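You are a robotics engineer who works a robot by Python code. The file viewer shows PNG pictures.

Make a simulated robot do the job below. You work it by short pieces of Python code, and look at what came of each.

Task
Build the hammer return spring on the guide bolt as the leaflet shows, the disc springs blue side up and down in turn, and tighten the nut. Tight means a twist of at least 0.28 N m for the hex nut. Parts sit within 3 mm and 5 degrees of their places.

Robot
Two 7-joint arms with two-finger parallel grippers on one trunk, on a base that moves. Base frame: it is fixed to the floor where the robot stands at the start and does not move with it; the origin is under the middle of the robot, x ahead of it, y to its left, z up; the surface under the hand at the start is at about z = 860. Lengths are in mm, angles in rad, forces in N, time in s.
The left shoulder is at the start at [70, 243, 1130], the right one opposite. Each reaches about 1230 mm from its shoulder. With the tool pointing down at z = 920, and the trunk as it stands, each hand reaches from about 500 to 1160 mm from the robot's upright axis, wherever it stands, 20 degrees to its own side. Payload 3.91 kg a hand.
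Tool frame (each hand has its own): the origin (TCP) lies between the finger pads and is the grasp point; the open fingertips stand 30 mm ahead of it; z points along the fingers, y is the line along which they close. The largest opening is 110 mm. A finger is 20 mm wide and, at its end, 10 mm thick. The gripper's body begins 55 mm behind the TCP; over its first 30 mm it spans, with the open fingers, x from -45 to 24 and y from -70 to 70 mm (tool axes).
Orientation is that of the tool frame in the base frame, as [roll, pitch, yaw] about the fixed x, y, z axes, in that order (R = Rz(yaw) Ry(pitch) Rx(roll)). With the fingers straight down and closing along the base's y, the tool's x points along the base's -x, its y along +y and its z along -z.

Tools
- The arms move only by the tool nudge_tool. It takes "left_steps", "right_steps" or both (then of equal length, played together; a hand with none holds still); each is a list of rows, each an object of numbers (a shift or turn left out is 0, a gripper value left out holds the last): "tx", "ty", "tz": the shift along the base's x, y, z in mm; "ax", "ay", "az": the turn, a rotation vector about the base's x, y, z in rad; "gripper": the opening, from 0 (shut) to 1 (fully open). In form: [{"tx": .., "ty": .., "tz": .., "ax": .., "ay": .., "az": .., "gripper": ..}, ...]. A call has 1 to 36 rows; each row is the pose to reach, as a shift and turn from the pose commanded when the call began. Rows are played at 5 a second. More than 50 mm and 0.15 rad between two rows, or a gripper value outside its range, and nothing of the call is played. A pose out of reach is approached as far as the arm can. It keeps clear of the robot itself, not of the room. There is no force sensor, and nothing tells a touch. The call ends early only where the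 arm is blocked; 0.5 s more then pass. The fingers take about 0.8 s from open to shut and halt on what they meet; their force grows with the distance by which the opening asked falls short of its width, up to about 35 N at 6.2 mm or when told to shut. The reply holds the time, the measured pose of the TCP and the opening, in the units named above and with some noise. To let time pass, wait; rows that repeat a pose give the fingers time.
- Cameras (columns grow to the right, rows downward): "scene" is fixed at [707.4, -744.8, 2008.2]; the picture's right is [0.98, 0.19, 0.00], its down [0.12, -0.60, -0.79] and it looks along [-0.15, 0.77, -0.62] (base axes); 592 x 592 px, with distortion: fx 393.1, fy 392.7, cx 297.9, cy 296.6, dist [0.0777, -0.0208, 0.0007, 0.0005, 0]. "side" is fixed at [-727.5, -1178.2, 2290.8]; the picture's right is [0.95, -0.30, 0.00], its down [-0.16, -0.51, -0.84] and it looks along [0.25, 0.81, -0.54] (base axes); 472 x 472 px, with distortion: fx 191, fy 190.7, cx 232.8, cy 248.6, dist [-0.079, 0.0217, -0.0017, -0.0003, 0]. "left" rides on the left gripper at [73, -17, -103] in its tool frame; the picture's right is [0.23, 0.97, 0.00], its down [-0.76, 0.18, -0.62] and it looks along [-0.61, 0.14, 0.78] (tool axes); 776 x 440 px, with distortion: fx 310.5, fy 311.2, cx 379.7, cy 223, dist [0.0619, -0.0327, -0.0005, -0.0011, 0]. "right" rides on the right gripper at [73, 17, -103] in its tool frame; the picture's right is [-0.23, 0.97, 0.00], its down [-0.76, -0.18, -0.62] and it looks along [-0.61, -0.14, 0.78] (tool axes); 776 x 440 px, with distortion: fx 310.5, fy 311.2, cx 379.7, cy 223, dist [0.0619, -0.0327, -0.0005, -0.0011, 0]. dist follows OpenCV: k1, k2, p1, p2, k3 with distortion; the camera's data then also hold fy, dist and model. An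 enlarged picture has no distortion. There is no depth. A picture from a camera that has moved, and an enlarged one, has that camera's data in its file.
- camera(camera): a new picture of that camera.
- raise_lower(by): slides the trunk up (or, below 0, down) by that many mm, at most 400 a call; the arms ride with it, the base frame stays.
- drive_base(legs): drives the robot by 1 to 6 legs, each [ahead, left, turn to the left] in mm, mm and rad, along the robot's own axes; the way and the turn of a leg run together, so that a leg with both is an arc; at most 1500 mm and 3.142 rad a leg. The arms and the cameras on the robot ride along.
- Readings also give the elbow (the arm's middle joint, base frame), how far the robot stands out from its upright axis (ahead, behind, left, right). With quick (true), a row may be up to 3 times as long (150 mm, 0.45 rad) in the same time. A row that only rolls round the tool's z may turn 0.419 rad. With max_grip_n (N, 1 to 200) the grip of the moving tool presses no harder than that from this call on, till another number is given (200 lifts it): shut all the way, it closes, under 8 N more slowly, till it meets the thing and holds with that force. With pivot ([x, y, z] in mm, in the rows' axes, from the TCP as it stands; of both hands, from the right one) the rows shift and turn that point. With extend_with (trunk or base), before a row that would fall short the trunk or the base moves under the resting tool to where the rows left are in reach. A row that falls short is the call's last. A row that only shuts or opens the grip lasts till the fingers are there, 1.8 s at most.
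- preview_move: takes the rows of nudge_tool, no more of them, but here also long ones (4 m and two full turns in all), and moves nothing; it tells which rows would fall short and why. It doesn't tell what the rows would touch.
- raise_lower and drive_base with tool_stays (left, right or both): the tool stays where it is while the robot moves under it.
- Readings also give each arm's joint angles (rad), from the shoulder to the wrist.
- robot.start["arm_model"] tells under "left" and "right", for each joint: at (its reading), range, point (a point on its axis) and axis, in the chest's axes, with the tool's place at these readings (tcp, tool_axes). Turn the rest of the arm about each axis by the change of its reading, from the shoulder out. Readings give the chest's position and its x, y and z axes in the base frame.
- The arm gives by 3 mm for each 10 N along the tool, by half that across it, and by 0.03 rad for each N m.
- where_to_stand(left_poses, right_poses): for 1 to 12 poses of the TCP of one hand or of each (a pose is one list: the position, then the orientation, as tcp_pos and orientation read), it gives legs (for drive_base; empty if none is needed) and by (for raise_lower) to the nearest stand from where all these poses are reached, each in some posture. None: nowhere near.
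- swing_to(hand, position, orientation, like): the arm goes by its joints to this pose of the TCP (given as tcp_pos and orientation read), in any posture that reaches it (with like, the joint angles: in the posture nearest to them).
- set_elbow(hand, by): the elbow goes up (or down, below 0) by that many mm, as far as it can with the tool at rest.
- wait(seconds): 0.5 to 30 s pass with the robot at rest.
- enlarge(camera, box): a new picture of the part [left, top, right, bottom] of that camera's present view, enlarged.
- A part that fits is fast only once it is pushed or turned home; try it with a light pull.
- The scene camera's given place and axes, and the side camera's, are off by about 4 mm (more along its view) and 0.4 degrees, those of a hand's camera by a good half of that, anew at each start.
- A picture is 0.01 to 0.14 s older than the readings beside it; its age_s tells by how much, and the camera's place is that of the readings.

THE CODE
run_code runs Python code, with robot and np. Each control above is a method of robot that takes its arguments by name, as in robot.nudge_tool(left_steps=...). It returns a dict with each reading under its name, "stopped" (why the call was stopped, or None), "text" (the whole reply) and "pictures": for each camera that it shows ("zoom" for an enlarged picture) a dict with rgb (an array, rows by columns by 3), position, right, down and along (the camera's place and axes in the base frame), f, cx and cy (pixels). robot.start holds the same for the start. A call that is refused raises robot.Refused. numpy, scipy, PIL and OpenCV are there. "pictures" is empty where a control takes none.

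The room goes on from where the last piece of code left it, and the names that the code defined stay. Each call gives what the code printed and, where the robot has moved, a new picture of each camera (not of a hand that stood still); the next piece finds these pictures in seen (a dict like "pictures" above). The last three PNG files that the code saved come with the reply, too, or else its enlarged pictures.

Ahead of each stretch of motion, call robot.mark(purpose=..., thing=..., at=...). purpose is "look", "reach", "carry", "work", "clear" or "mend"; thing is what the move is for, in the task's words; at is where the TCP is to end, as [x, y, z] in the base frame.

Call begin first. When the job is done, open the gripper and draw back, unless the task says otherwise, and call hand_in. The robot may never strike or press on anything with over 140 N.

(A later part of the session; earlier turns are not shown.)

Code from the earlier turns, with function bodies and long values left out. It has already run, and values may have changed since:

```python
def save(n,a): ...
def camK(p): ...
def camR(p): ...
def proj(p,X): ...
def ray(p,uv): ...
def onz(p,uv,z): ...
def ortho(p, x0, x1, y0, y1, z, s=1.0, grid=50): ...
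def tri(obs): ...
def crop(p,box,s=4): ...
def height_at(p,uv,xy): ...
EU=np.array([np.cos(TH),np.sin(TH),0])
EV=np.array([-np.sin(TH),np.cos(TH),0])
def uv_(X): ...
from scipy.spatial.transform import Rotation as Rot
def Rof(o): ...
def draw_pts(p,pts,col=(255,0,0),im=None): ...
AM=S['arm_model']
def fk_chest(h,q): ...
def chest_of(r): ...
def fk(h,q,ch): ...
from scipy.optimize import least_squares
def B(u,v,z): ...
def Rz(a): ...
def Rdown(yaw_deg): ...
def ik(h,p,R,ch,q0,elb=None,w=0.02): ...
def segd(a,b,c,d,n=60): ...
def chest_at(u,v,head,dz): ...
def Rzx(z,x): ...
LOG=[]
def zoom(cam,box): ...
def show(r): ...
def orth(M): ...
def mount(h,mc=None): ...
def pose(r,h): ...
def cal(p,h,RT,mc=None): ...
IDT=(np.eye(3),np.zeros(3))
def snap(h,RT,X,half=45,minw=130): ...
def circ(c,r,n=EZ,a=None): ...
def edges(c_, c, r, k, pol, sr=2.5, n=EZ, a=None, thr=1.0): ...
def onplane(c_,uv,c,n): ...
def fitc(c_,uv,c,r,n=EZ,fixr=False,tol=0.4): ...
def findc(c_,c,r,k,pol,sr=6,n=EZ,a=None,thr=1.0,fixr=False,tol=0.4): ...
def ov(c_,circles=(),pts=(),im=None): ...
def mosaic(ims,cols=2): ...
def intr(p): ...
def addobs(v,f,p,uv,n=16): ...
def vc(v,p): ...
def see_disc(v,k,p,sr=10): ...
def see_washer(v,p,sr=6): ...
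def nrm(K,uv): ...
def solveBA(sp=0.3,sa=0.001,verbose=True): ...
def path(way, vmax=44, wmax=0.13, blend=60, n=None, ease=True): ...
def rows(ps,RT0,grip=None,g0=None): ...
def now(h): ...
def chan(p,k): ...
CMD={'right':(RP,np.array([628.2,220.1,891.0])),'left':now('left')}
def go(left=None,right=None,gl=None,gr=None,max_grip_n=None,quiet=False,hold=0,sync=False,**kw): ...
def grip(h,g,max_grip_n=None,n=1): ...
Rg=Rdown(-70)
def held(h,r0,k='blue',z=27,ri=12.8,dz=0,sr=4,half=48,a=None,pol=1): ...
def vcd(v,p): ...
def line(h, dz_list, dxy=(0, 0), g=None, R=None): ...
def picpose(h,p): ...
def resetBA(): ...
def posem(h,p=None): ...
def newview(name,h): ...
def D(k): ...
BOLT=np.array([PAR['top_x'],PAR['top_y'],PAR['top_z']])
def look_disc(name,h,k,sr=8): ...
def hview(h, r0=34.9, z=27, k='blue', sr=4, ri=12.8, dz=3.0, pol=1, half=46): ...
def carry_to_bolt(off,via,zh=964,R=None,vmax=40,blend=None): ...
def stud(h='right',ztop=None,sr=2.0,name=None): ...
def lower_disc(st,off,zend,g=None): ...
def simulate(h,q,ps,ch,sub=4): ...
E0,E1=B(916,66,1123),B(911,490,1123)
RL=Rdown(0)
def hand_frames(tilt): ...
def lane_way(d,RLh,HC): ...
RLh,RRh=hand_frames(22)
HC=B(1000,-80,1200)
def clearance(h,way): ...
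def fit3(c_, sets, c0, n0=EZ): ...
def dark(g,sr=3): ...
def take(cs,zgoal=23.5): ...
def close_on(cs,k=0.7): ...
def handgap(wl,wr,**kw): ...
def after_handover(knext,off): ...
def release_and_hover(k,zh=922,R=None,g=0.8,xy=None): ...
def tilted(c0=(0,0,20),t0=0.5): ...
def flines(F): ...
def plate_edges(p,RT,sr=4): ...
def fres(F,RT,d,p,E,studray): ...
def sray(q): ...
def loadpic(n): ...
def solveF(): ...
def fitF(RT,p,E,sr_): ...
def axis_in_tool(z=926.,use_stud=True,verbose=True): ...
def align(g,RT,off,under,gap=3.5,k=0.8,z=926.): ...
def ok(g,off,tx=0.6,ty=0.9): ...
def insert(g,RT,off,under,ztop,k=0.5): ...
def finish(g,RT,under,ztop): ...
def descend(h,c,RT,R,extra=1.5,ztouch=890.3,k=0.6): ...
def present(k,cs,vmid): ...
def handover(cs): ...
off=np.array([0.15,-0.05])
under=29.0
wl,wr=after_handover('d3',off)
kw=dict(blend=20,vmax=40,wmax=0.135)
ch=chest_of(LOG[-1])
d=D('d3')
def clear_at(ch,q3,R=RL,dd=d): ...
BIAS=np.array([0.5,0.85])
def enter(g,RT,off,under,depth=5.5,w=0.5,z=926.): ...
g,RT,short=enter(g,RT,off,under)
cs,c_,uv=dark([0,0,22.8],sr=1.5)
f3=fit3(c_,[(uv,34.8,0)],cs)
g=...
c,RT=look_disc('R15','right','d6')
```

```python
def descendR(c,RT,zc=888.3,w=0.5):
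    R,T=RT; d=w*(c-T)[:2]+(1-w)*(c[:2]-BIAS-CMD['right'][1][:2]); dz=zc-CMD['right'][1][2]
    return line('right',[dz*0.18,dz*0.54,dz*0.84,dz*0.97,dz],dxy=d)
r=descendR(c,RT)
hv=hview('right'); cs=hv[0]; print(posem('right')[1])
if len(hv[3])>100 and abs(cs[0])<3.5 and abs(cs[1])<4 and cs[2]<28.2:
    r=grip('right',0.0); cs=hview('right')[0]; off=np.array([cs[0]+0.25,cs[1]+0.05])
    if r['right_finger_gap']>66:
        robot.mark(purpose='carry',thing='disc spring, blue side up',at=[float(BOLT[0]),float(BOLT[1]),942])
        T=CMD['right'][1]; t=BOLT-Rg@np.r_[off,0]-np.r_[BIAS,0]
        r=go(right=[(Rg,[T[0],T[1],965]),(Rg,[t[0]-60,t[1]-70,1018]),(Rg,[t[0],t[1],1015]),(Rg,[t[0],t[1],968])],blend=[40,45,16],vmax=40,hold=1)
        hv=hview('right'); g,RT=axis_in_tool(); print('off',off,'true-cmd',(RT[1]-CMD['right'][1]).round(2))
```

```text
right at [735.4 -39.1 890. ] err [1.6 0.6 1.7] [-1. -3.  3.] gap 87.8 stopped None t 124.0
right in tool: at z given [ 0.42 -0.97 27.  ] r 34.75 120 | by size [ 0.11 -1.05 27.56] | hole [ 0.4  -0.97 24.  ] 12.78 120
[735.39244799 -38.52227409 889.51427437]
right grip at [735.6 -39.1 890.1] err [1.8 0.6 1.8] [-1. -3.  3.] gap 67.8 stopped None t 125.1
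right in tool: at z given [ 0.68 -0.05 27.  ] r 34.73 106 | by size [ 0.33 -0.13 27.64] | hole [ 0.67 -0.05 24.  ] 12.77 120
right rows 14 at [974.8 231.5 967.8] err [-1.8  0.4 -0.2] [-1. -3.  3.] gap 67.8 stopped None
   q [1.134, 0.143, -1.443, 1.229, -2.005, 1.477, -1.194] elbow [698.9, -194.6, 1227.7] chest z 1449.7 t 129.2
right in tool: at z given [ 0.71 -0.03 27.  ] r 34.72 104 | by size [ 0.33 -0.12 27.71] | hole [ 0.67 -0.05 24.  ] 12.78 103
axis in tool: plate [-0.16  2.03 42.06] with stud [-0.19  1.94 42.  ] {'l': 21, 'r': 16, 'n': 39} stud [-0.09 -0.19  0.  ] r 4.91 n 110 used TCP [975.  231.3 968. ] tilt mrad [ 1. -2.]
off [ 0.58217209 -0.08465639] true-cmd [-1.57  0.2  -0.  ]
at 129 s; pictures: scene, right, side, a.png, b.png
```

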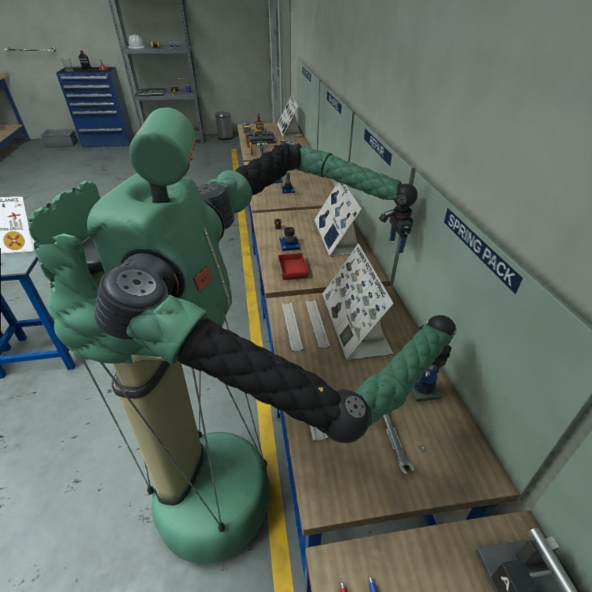

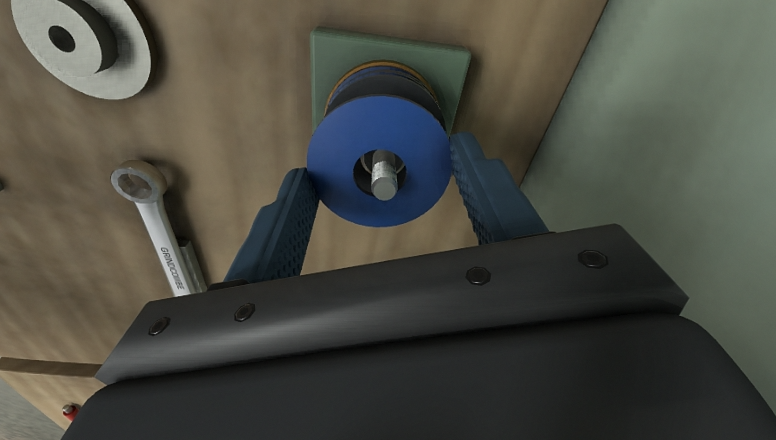

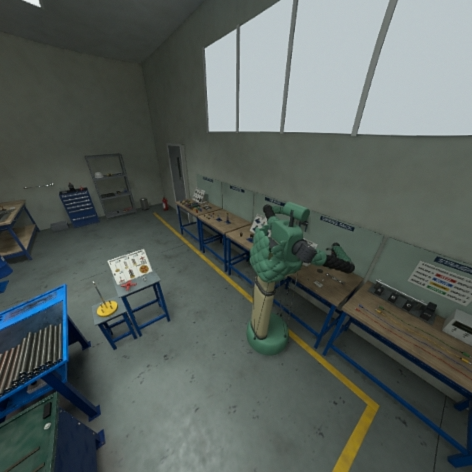

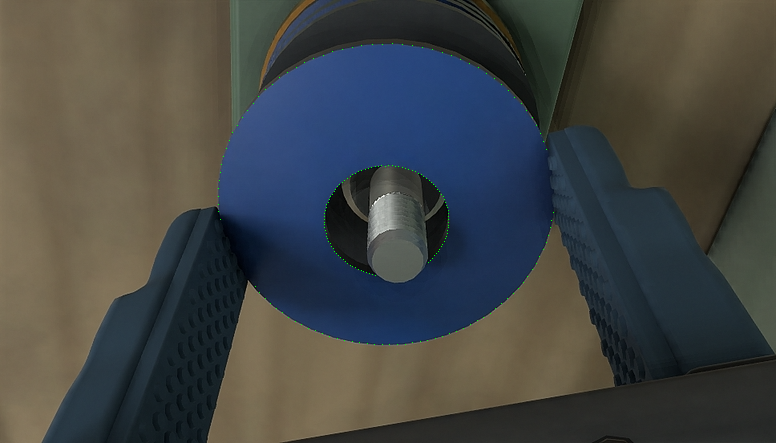

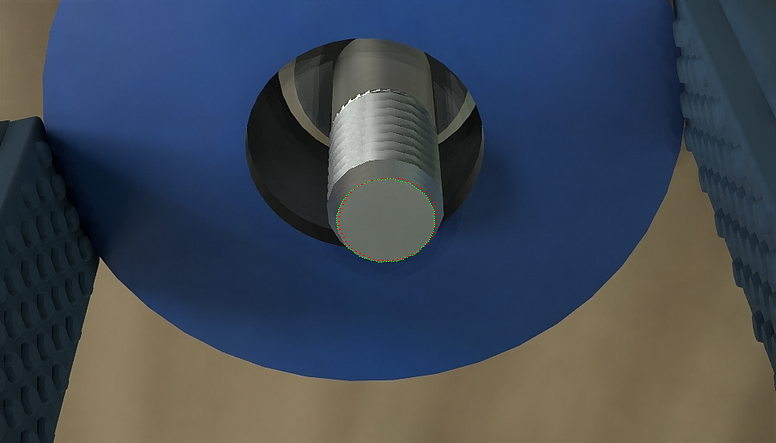

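```python
BIAS=np.array([0.15,0.9])
def align2(g,RT,off,under,gap=3.5,w=0.25,z=926.):
    R,T=RT; e=(R@np.array([g[0]-off[0],g[1]-off[1],0]))[:2]; tgt=T[:2]+e
    d=w*e+(1-w)*(tgt-BIAS-CMD['right'][1][:2]); dz=-(g[2]-under-gap)
    line('right',[dz*0.35,dz*0.8,dz,dz] if dz<-3 else [dz,dz],dxy=d); g,RT=axis_in_tool(z); print('   left over',(g[:2]-off[:2]).round(2),'gap',round(g[2]-under,1),'true-cmd',(RT[1]-CMD['right'][1]).round(2)); return g,RT
under=27.3
g,RT=align2(g,RT,off,under)
if ok(g,off,1.1,1.3):
    g,RT,short=enter(g,RT,off,under); hv=hview('right')
    if short<2.0 and abs(hv[0][2]-27.6)<1.2:
        g,RT=finish(g,RT,30.4,912.6); hv=hview('right')
```

```text
right at [977.6 231.2 955.3] err [ 0.2 -0.1 -1.5] [-1. -2.  3.] gap 67.8 stopped None t 130.2
axis in tool: plate [ 1.33  0.46 29.98] with stud [ 1.3   0.36 29.85] {'l': 23, 'r': 15, 'n': 39} stud [-0.18 -0.21  0.  ] r 4.93 n 93 used TCP [977.2 231.2 955.9] tilt mrad [ 0. -3.]
   left over [0.71 0.45] gap 2.6 true-cmd [-0.13 -0.1  -0.95]
   true-cmd [-0.13 -0.1  -0.95] shift [-0.26  0.33]
right at [977.8 231.9 948.3] err [ 0.7  0.3 -0.5] [-4.  4.  2.] gap 67.8 stopped None t 131.5
axis in tool: plate [ 0.76 -0.56 22.39] with stud [ 0.71 -0.57 22.24] {'l': 23, 'r': 14, 'n': 39} stud [-0.25 -0.06  0.  ] r 4.91 n 93 used TCP [977.6 232.2 948.2] tilt mrad [-3. -3.]
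   short by 0.4
right in tool: at z given [ 0.72 -0.06 27.  ] r 34.74 102 | by size [ 0.39 -0.14 27.6 ] | hole [ 0.67 -0.13 24.  ] 12.84 101
right at [978.1 231.3 943.6] err [ 1.  -0.3  0.1] [-3.  2.  2.] gap 67.8 stopped None t 132.1
axis in tool: plate [ 0.68 -0.53 17.55] with stud [ 0.68 -0.53 17.55] {'l': 23, 'r': 13, 'n': 39}  TCP [977.5 232.2 943.5] tilt mrad [-1. -3.]
right in tool: at z given [ 0.71 -0.05 27.  ] r 34.74 96 | by size [ 0.38 -0.12 27.6 ] | hole [ 0.37 -0.16 24.  ] 13.11 60
at 132 s; pictures: scene, right, side, b.png, a.png
```

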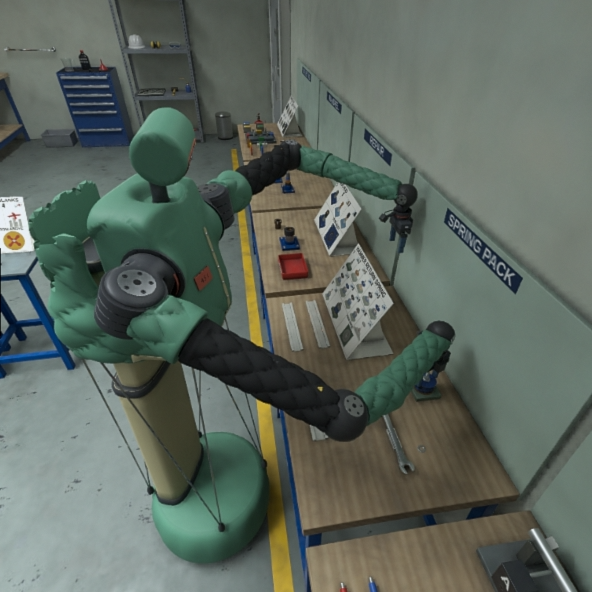

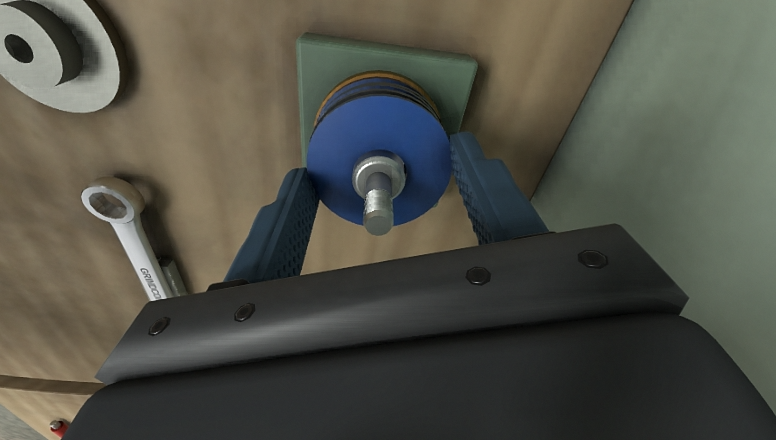

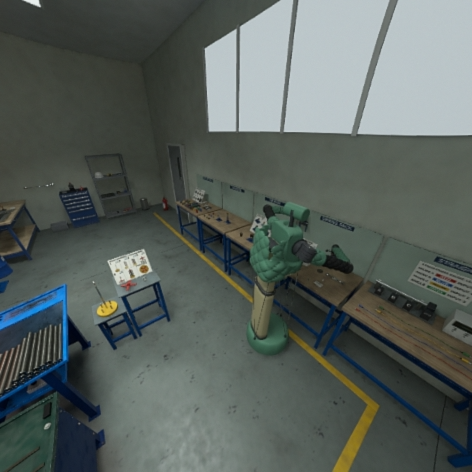

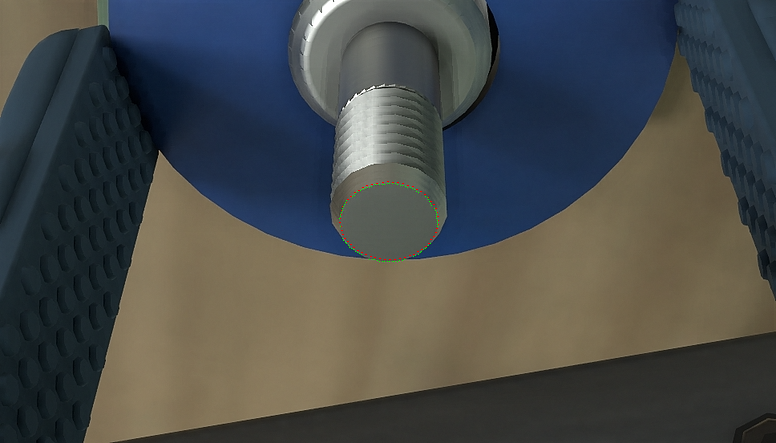

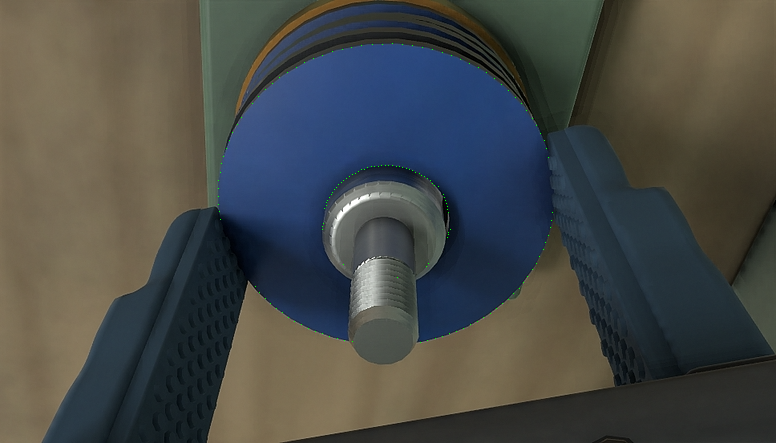

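```python
T=CMD['right'][1]
robot.mark(purpose='clear',thing='disc spring',at=[float(T[0]),float(T[1]),1010])
r=grip('right',0.8); print(r['trunk travel left (down, up)'])
d=D('d3'); z0=r['chest position'][2]
robot.mark(purpose='reach',thing='disc spring',at=[float(d[0]),float(d[1]),890])
r=robot.raise_lower(by=35,tool_stays='left'); LOG.append(r); show(r)
CMD['right']=(CMD['right'][0],CMD['right'][1]+[0,0,35]); print(now('right')[1]-CMD['right'][1],now('left')[1]-CMD['left'][1])
r=robot.set_elbow(hand='left',by=85); LOG.append(r); show(r)
wl=[(RL,B(1038,uv_(d)[1],1100)),(RL,B(1038,uv_(d)[1],985)),(RL,np.array([d[0],d[1],925.])+2*EU)]
clearance('left',wl+[(RL,np.array([d[0],d[1],890]))]); print(clear_at(chest_of(r),-2.14))
wr=[(Rg,CMD['right'][1]+[0,0,45]),(RRh,HC-100*RRh[:,2])]
print(now('right')[1]-CMD['right'][1],now('left')[1]-CMD['left'][1])
```

```text
right grip at [978.6 231.7 943.8] err [1.5 0.1 0.3] [-1. -0.  3.] gap 87.7 stopped None t 132.6
[-895.0, 45.0]
t 133.9 stopped None
left [843.2, 716.5, 1186.9] [1037.  385.] [-3.139, -0.001, -2.797] gap 87.7 q [1.674, 1.351, -1.874, 1.723, 1.559, -1.358, 0.716] elbow [358.7, 851.4, 1489.6]
right [978.6, 231.3, 978.1] [ 999. -117.] [-3.141, 0.001, 2.272] gap 87.7 q [1.119, 0.129, -1.454, 1.19, -2.014, 1.445, -1.211] elbow [696.7, -184.8, 1253.2]
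chest [151.6, 96.2, 1481.5] base [139.6, 89.4, 0.002]
[ 1.49785317 -0.28802055 -0.41099337] [1.0141799  1.32516513 1.9       ]
t 135.8 stopped None
left [842.9, 716.0, 1187.9] [1037.  385.] [-3.137, 0.001, -2.795] gap 87.7 q [2.201, 1.244, -2.545, 1.723, 1.71, -1.171, 0.703] elbow [384.3, 836.7, 1571.6]
right [978.5, 231.0, 978.6] [ 998. -118.] [-3.141, 0.001, 2.272] gap 87.7 q [1.117, 0.131, -1.45, 1.192, -2.018, 1.449, -1.211] elbow [693.6, -186.6, 1250.6]
chest [152.2, 96.1, 1482.2] base [139.6, 89.4, 0.002]
foretold: least forearm-axis to leaflet 75 end q [ 1.64  1.01 -2.53  1.46  1.76 -0.67  0.69] elbow [ 518.  784. 1471.] err 0.0
60.2
[ 1.39785317 -0.58802055  0.08900663] [0.7141799  0.82516513 2.9       ]
at 136 s; pictures: scene, right, side
```

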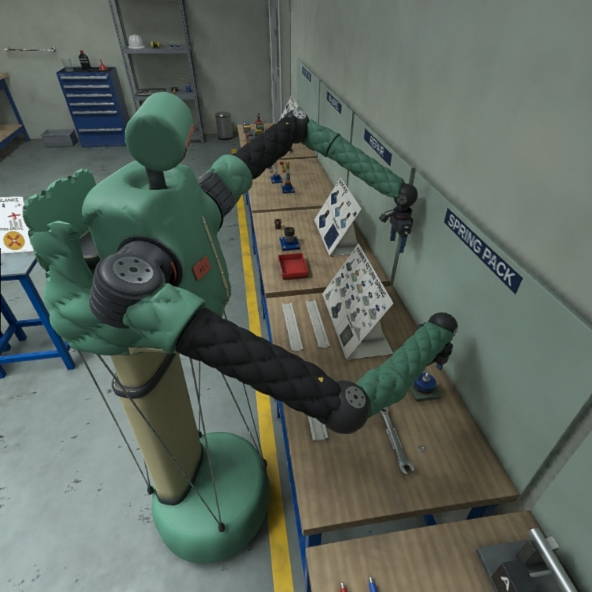

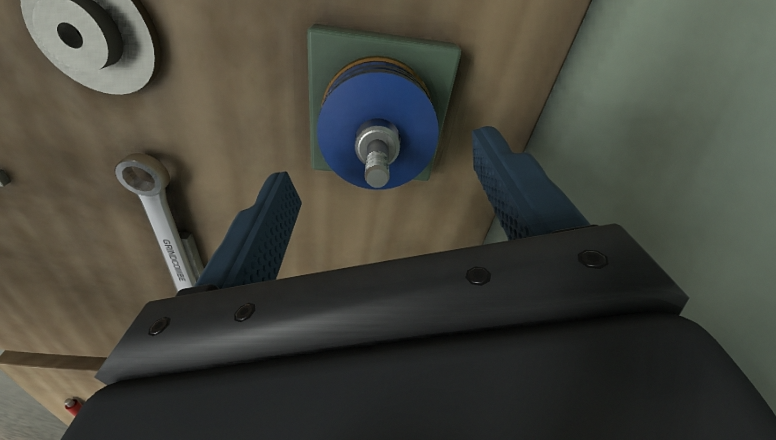

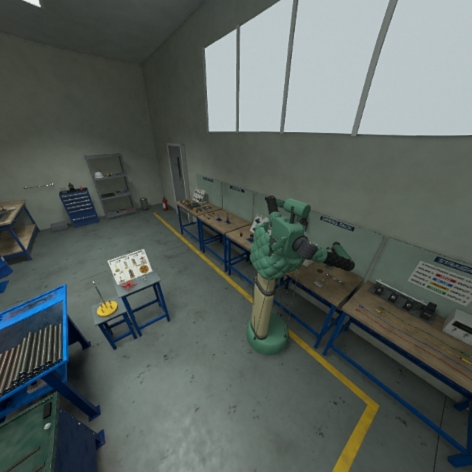

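```python
r=go(left=wl,right=wr,blend=25,vmax=38,wmax=0.14,hold=1)
c,RT=look_disc('L16','left','d3')
clearance('left',[(RL,np.array([c[0],c[1],890]))])
save('b.png',zoom('right',[300,110,460,260])['rgb']); save('c.png',zoom('scene',[335,225,435,325])['rgb'])
```

```text
left rows 17 at [844.6 715.4 926.5] err [2.2 0.4 1.5] [-5. -1. -4.] gap 87.7 stopped None
   q [1.445, 1.154, -2.114, 1.492, 1.564, -0.901, 0.702] elbow [450.5, 814.9, 1434.0] chest z 1481.9 t 139.7
right rows 17 at [ 999.2  181.6 1161.7] err [ 0.4  1.9 -0.8] [ 0.  1. -1.] gap 87.7 stopped None
   q [0.721, 0.091, -0.565, 1.04, -0.766, 1.471, -1.543] elbow [586.9, -182.7, 1097.9] chest z 1481.9 t 139.7
L16 d3 at [839.4 714.5 862.8] 34.68 120 [839.4 714.5 865.8] 12.7 120 vs model [-1.2  0.2  0. ] in tool [ 4.79  1.8  62.86]
foretold: least forearm-axis to leaflet 61 end q [ 1.39  1.12 -2.12  1.45  1.56 -0.85  0.71] elbow [ 466.  809. 1416.] err 0.0
at 140 s; pictures: scene, right, left, side, a.png, b.png, c.png
```

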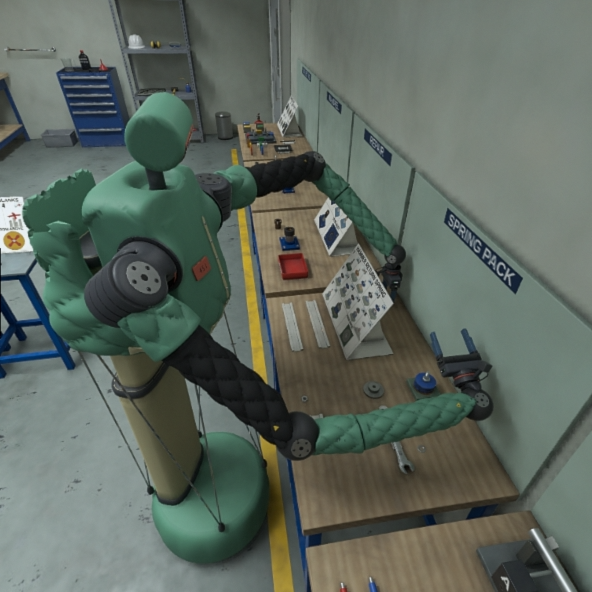

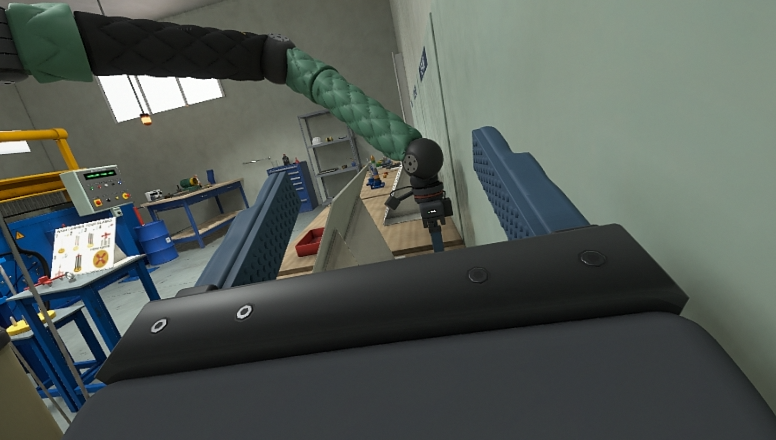

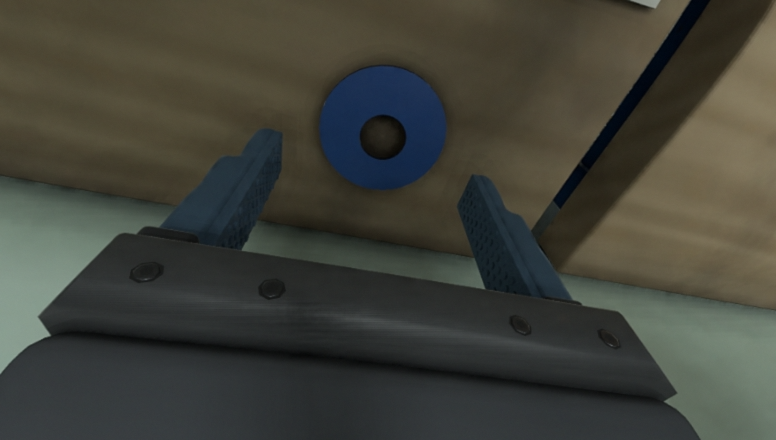

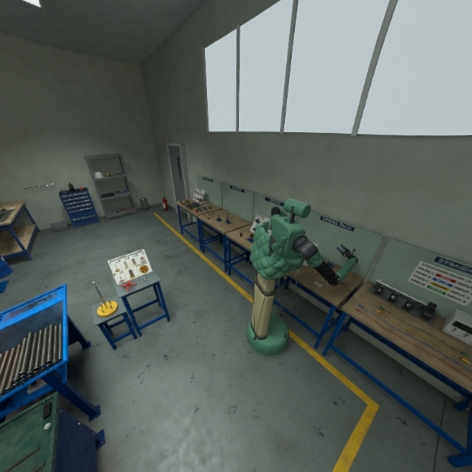

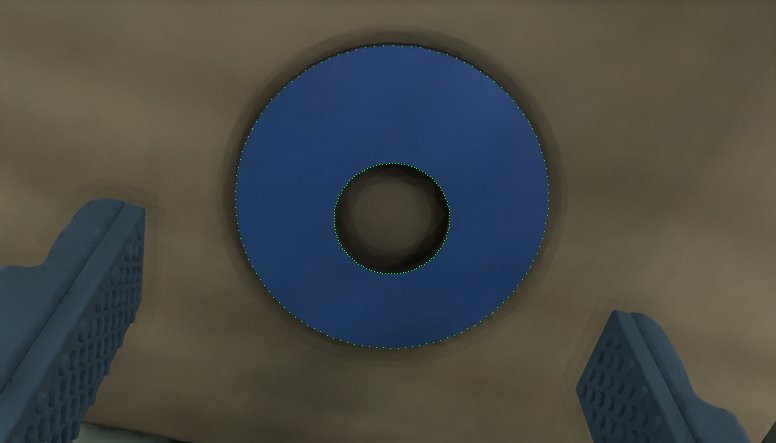

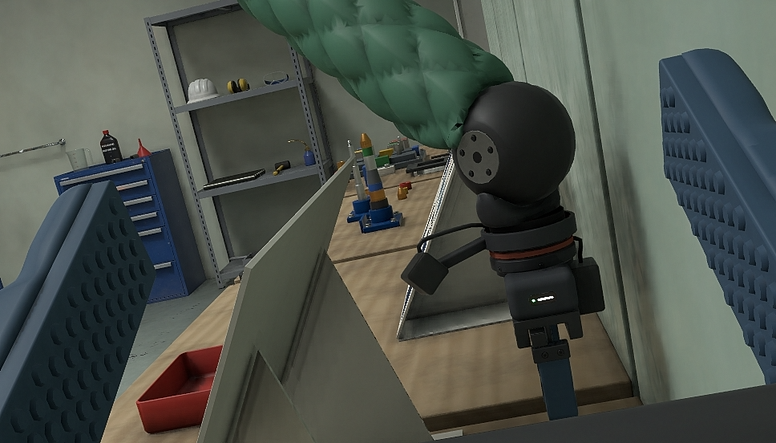

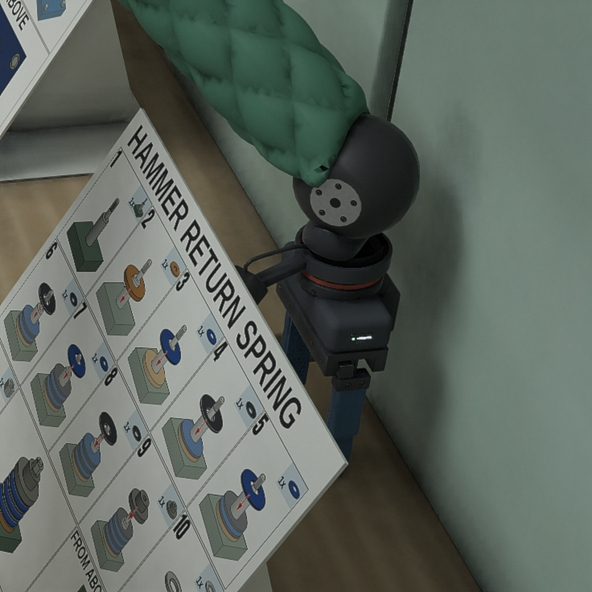

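```python
r=descend('left',c,RT,RL,extra=2.2,k=0.65)
hv=hview('left'); cs=hv[0]; print(posem('left')[1])
save('c.png',zoom('right',[300,110,460,260])['rgb'])
if len(hv[3])>100 and abs(cs[0])<3.5 and abs(cs[1])<4 and cs[2]<28.2:
    r=grip('left',0.0); cs=hview('left')[0]
    if r['left_finger_gap']>66: cs,uv=present('d3',cs,250)
```

```text
left at [839.4 717.1 890.7] err [0.  2.6 2.6] [ 3. -5. -2.] gap 87.7 stopped None t 140.9
left in tool: at z given [-0.31 -2.21 27.  ] r 34.68 120 | by size [-0.75 -2.13 27.8 ] | hole [-0.38 -2.18 24.  ] 12.71 120
[839.50764324 716.62759776 890.47749191]
left grip at [839.3 716.8 890.6] err [-0.1  2.3  2.5] [ 3. -2.  3.] gap 68.1 stopped None t 142.1
left in tool: at z given [ 0.14 -0.27 27.  ] r 34.7 104 | by size [-0.28 -0.18 27.75] | hole [ 0.11 -0.22 24.  ] 12.72 120
foretold: least forearm-axis to leaflet 61 end q [ 1.27  1.02 -1.55  1.77  2.46 -0.46  0.34] elbow [ 514.  776. 1390.] err 0.0
left rows 17 at [ 957.8  292.5 1214.1] err [-0.2  0.8  3.6] [ 1. -3.  6.] gap 68.1 stopped None
   q [1.265, 1.016, -1.534, 1.778, 2.435, -0.459, 0.367] elbow [508.0, 770.2, 1394.2] chest z 1488.5 t 146.1
left in tool: at z given [ 0.47 -0.19 27.  ] r 34.38 102 | by size [-0.61  0.06 28.94] | hole [ 0.22 -0.28 24.  ] 12.83 118
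disc in right tool by readings [ 4.2 -0.6 98.1]
dark face at z given [ 5.02 -1.01 98.09] 34.68 106 by size [ 4.6  -1.12 99.36]
(array([ 4.62394479, -1.08900966, 99.36594196]), array([-0.42896527, -0.2962731 ]), np.float64(0.07895759145546907))
at 146 s; pictures: scene, left, side, c.png, a.png, b.png
```

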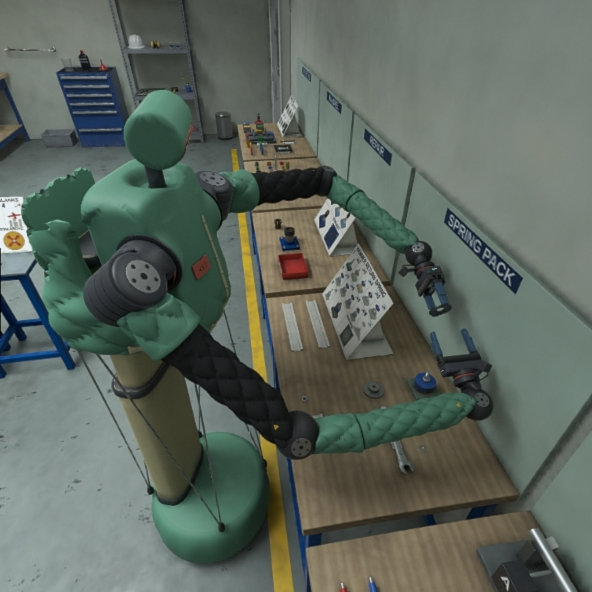

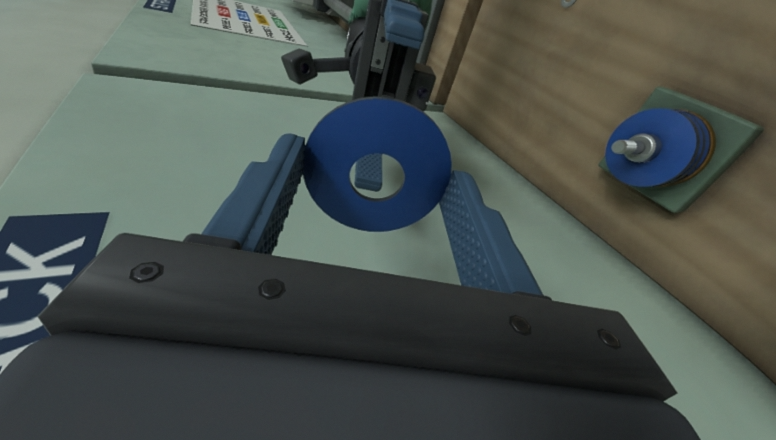

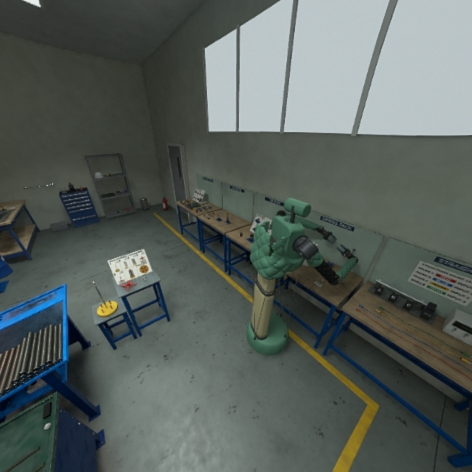

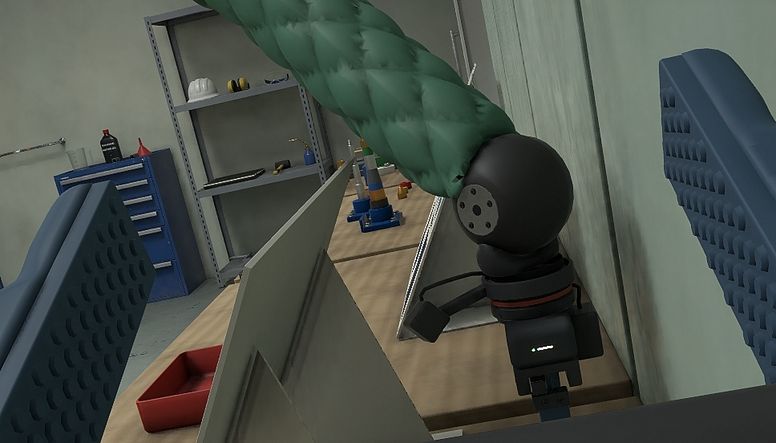

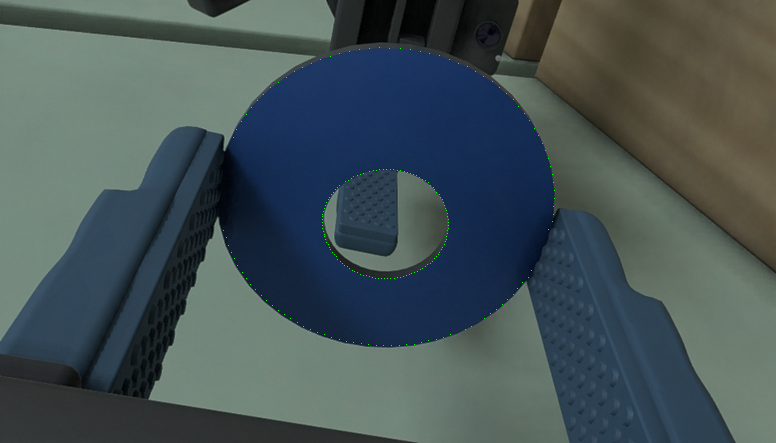

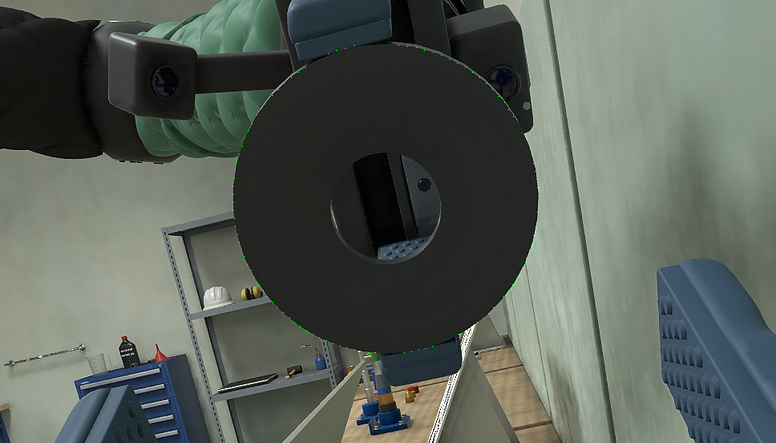

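```python
cd=handover(np.array([cs[0]*0.88/0.7,cs[1],cs[2]]))
```

```text
right rows 6 at [ 976.1  245.1 1193.9] err [ 1.3  1.3 -0.7] [ 0.  1. -1.] gap 87.7 stopped None
   q [0.709, 0.044, -0.593, 1.122, -0.799, 1.37, -1.51] elbow [582.1, -154.8, 1093.6] chest z 1486.2 t 147.6
dark face at z given [ 0.31 -0.45 23.5 ] 34.62 103 by size [-0.29 -0.59 24.55]
right grip at [ 976.4  244.7 1193.7] err [ 1.9  1.  -0.9] [-6. -0.  2.] gap 68.0 stopped None t 149.8
left grip at [ 957.8  292.4 1213.8] err [-0.2  0.7  3.3] [ 1. -1.  4.] gap 88.0 stopped None t 150.6
68.0
dark face at z given [ 0.73  0.13 23.5 ] 34.34 101 by size [-0.45 -0.14 25.62]
(array([-0.25896948, -0.05293338, 25.25082895]), array([ 0.05292602, -0.24661814]), np.float64(0.0828388491954031))
at 151 s; pictures: scene, right, left, side, b.png
```

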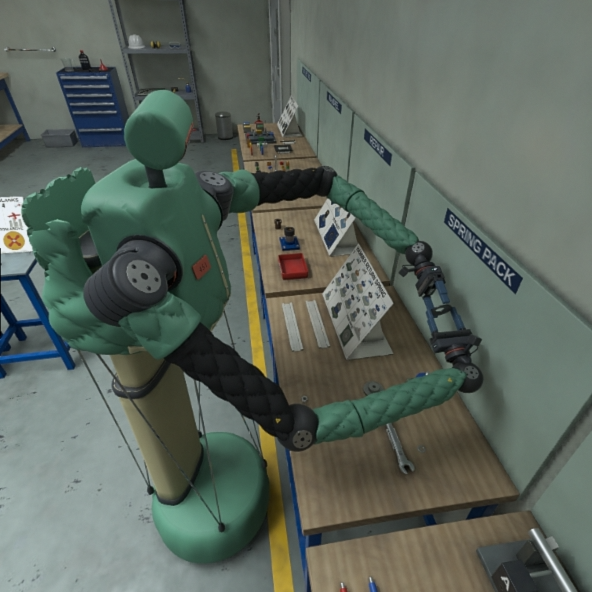

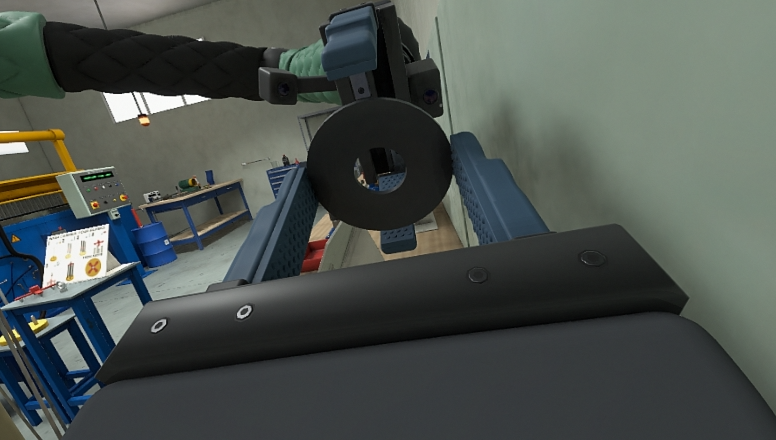

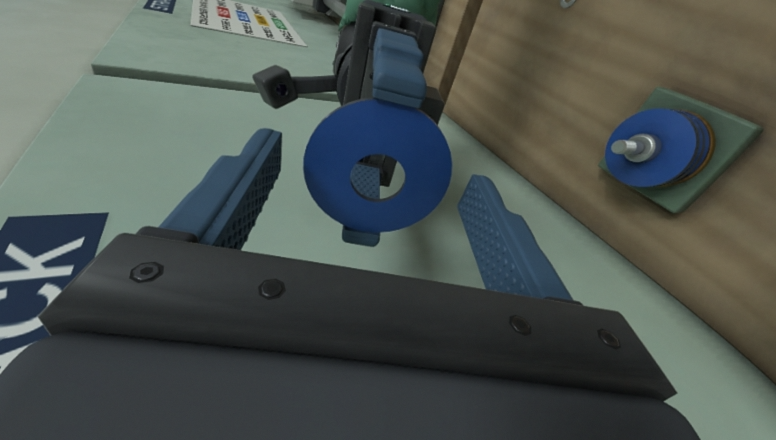

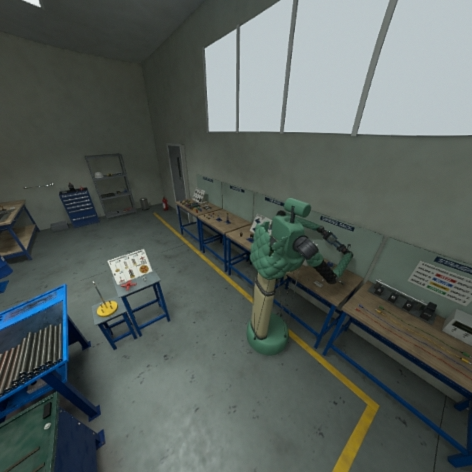

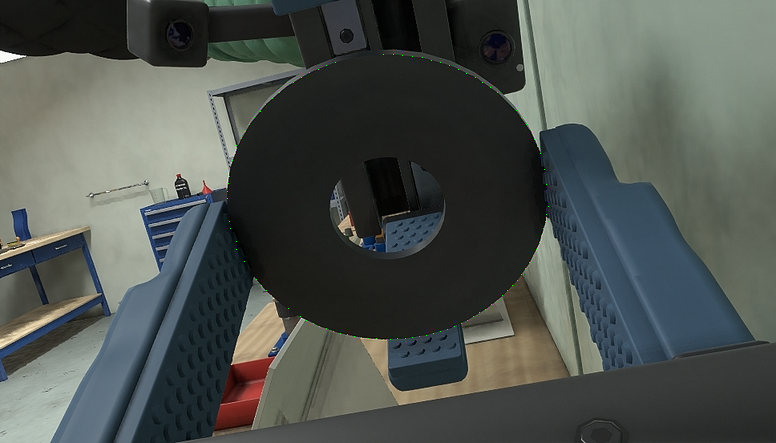

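```python
off=np.array([-0.26,-0.05]); under=31.5; BIAS=np.array([0.5,0.7])
_,wr=after_handover(None,off); wr[-1]=(Rg,wr[-1][1]+[0,0,6]); wr=[wr[0]]+[(R_,T_-np.r_[BIAS,0]) for R_,T_ in wr[1:]]
Rl,Tl=CMD['left']; wl=[(Rl,Tl-230*Rl[:,2])]; kw=dict(blend=20,vmax=40,wmax=0.135)
handgap(wl,wr,**kw); clearance('left',wl)
robot.mark(purpose='carry',thing='disc spring, blue side down',at=[float(BOLT[0]),float(BOLT[1]),951])
r=go(left=wl,right=wr,hold=1,**kw)
cs,c_,uv=dark([0,0,25.3],sr=1.5); print(fit3(c_,[(uv,34.8,0)],cs)); save('a.png',ov(c_,[],[uv])); g,RT=axis_in_tool(); print('true-cmd',(RT[1]-CMD['right'][1]).round(2))
g,RT=align2(g,RT,off,under,w=0.4)
```

```text
hand gap [-56, -33, -11, 9, 31, 52, 74, 96, 119, 124, 120, 117, 116, 118, 124, 135, 163, 192, 201]
foretold: least forearm-axis to leaflet 185 end q [ 1.25  1.35 -1.41  1.83  2.61 -0.75  0.23] elbow [ 360.  855. 1443.] err 0.0
left rows 19 at [ 885.4  493.7 1296.5] err [ 0.3  1.6 -0.2] [ 1. -2.  6.] gap 88.0 stopped None
   q [1.241, 1.349, -1.391, 1.834, 2.594, -0.749, 0.237] elbow [355.0, 851.3, 1441.8] chest z 1485.2 t 155.0
right rows 19 at [979.5 232.9 974.9] err [3.5 1.1 2.9] [-1. -5.  5.] gap 68.0 stopped None
   q [1.129, 0.127, -1.484, 1.182, -1.998, 1.422, -1.21] elbow [697.5, -185.4, 1257.6] chest z 1485.2 t 155.0
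dark face at z given [-0.31 -0.11 25.3 ] 34.8 83 by size [-0.52 -0.15 25.68]
(array([-0.30117821, -0.05166758, 25.25820123]), array([ 0.10731912, -0.24732822]), np.float64(0.059355414634812594))
axis in tool: plate [ 0.67 -1.81 48.21] with stud [ 0.67 -1.79 48.2 ] {'l': 30, 'r': 17, 'n': 39} stud [-0.01  0.03  0.  ] r 4.91 n 118 used TCP [978.3 233.  974.2] tilt mrad [ 3. -1.]
true-cmd [2.27 1.14 2.21]
right at [976.2 233.9 961.8] err [1.  2.2 3. ] [-1. -4.  4.] gap 68.0 stopped None t 156.6
axis in tool: plate [-1.24 -1.31 34.42] with stud [-1.29 -1.38 34.29] {'l': 26, 'r': 16, 'n': 39} stud [-0.22 -0.16  0.  ] r 4.93 n 108 used TCP [976.8 234.2 960.3] tilt mrad [ 3. -0.]
   left over [-1.03 -1.33] gap 2.8 true-cmd [1.6  2.51 1.49]
at 157 s; pictures: scene, right, left, side, a.png, b.png
```

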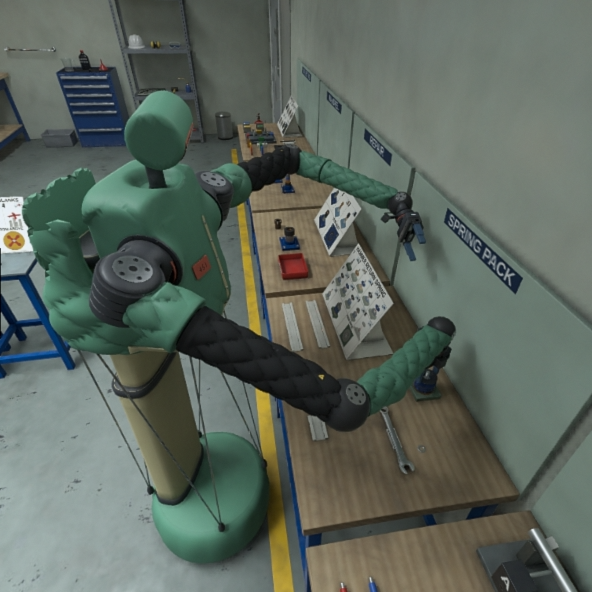

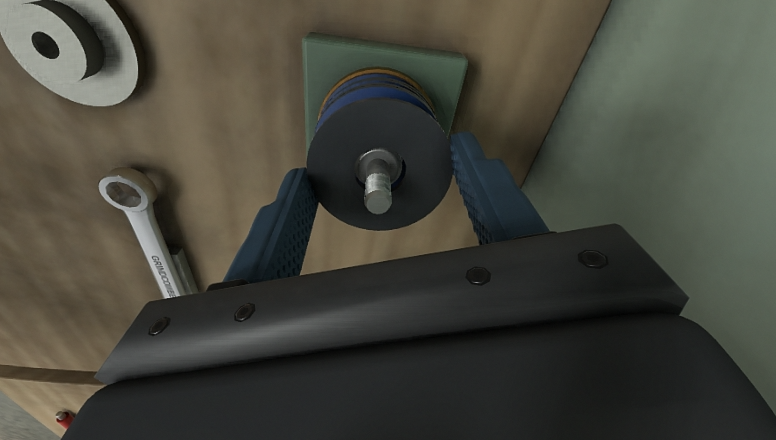

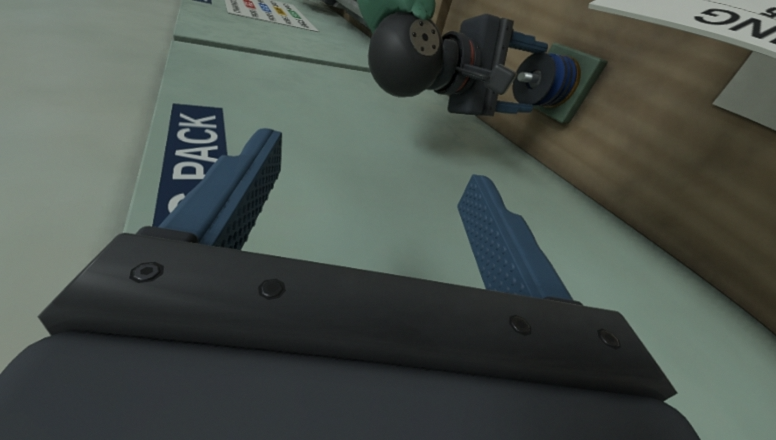

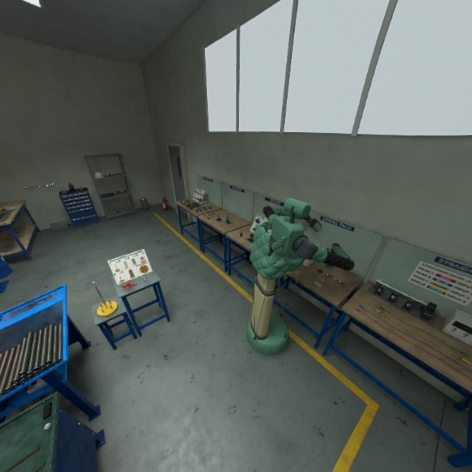

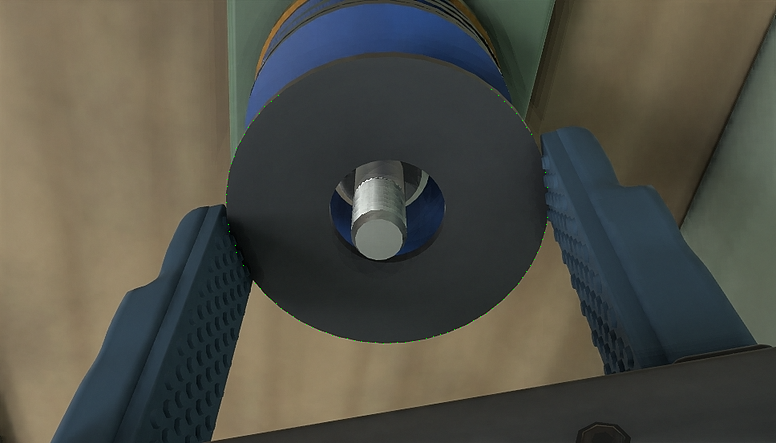

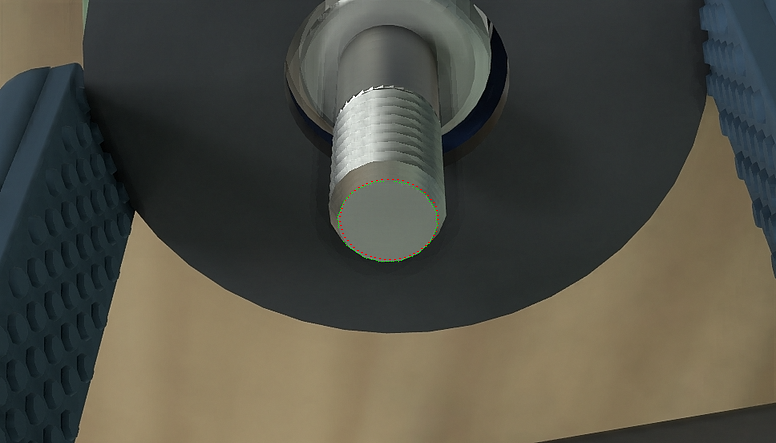

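```python
BIAS=np.array([1.5,1.5])
g,RT=align2(g,RT,off,under,gap=2.3,w=0.55)
BIAS=0.55*BIAS+0.45*(RT[1]-CMD['right'][1])[:2]; print(BIAS)
if ok(g,off,1.0,1.2):
    g,RT,short=enter(g,RT,off,under,depth=5.0)
    cs,c_,uv=dark([0,0,25.3],sr=1.2); f3=fit3(c_,[(uv,34.8,0)],cs); print(f3)
    save('a.png',snap('right',IDT,[0,0,25],50)['rgb']); save('c.png',zoom('left',[470,30,620,130])['rgb'])
```

```text
right at [976.6 231.8 960.6] err [1.7 1.3 2.3] [-1. -5.  5.] gap 68.0 stopped None t 157.1
axis in tool: plate [-0.64  0.86 33.89] with stud [-0.63  0.81 33.91] {'l': 26, 'r': 17, 'n': 39} stud [ 0.03 -0.08  0.  ] r 4.91 n 102 used TCP [975.5 232.3 959.9] tilt mrad [ 4. -0.]
   left over [-0.37  0.86] gap 2.4 true-cmd [0.64 1.78 1.6 ]
[1.11321333 1.623933  ]
   true-cmd [0.64 1.78 1.6 ] shift [0.66 0.35]
right at [976.4 232.2 951.3] err [0.9 1.4 0.4] [-0. -6.  4.] gap 68.0 stopped None t 158.4
axis in tool: plate [-0.39  0.58 25.35] with stud [-0.4   0.52 25.3 ] {'l': 25, 'r': 15, 'n': 39} stud [-0.08 -0.12  0.  ] r 4.92 n 99 used TCP [975.9 232.3 951.3] tilt mrad [ 5. -1.]
   short by -1.2
dark face at z given [-0.36 -0.11 25.3 ] 34.82 79 by size [-0.53 -0.15 25.6 ]
(array([-0.29855952, -0.0392828 , 25.27140019]), array([-0.10592437, -0.27154786]), np.float64(0.06138928539927422))
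at 158 s; pictures: scene, right, side, b.png, a.png, c.png
```

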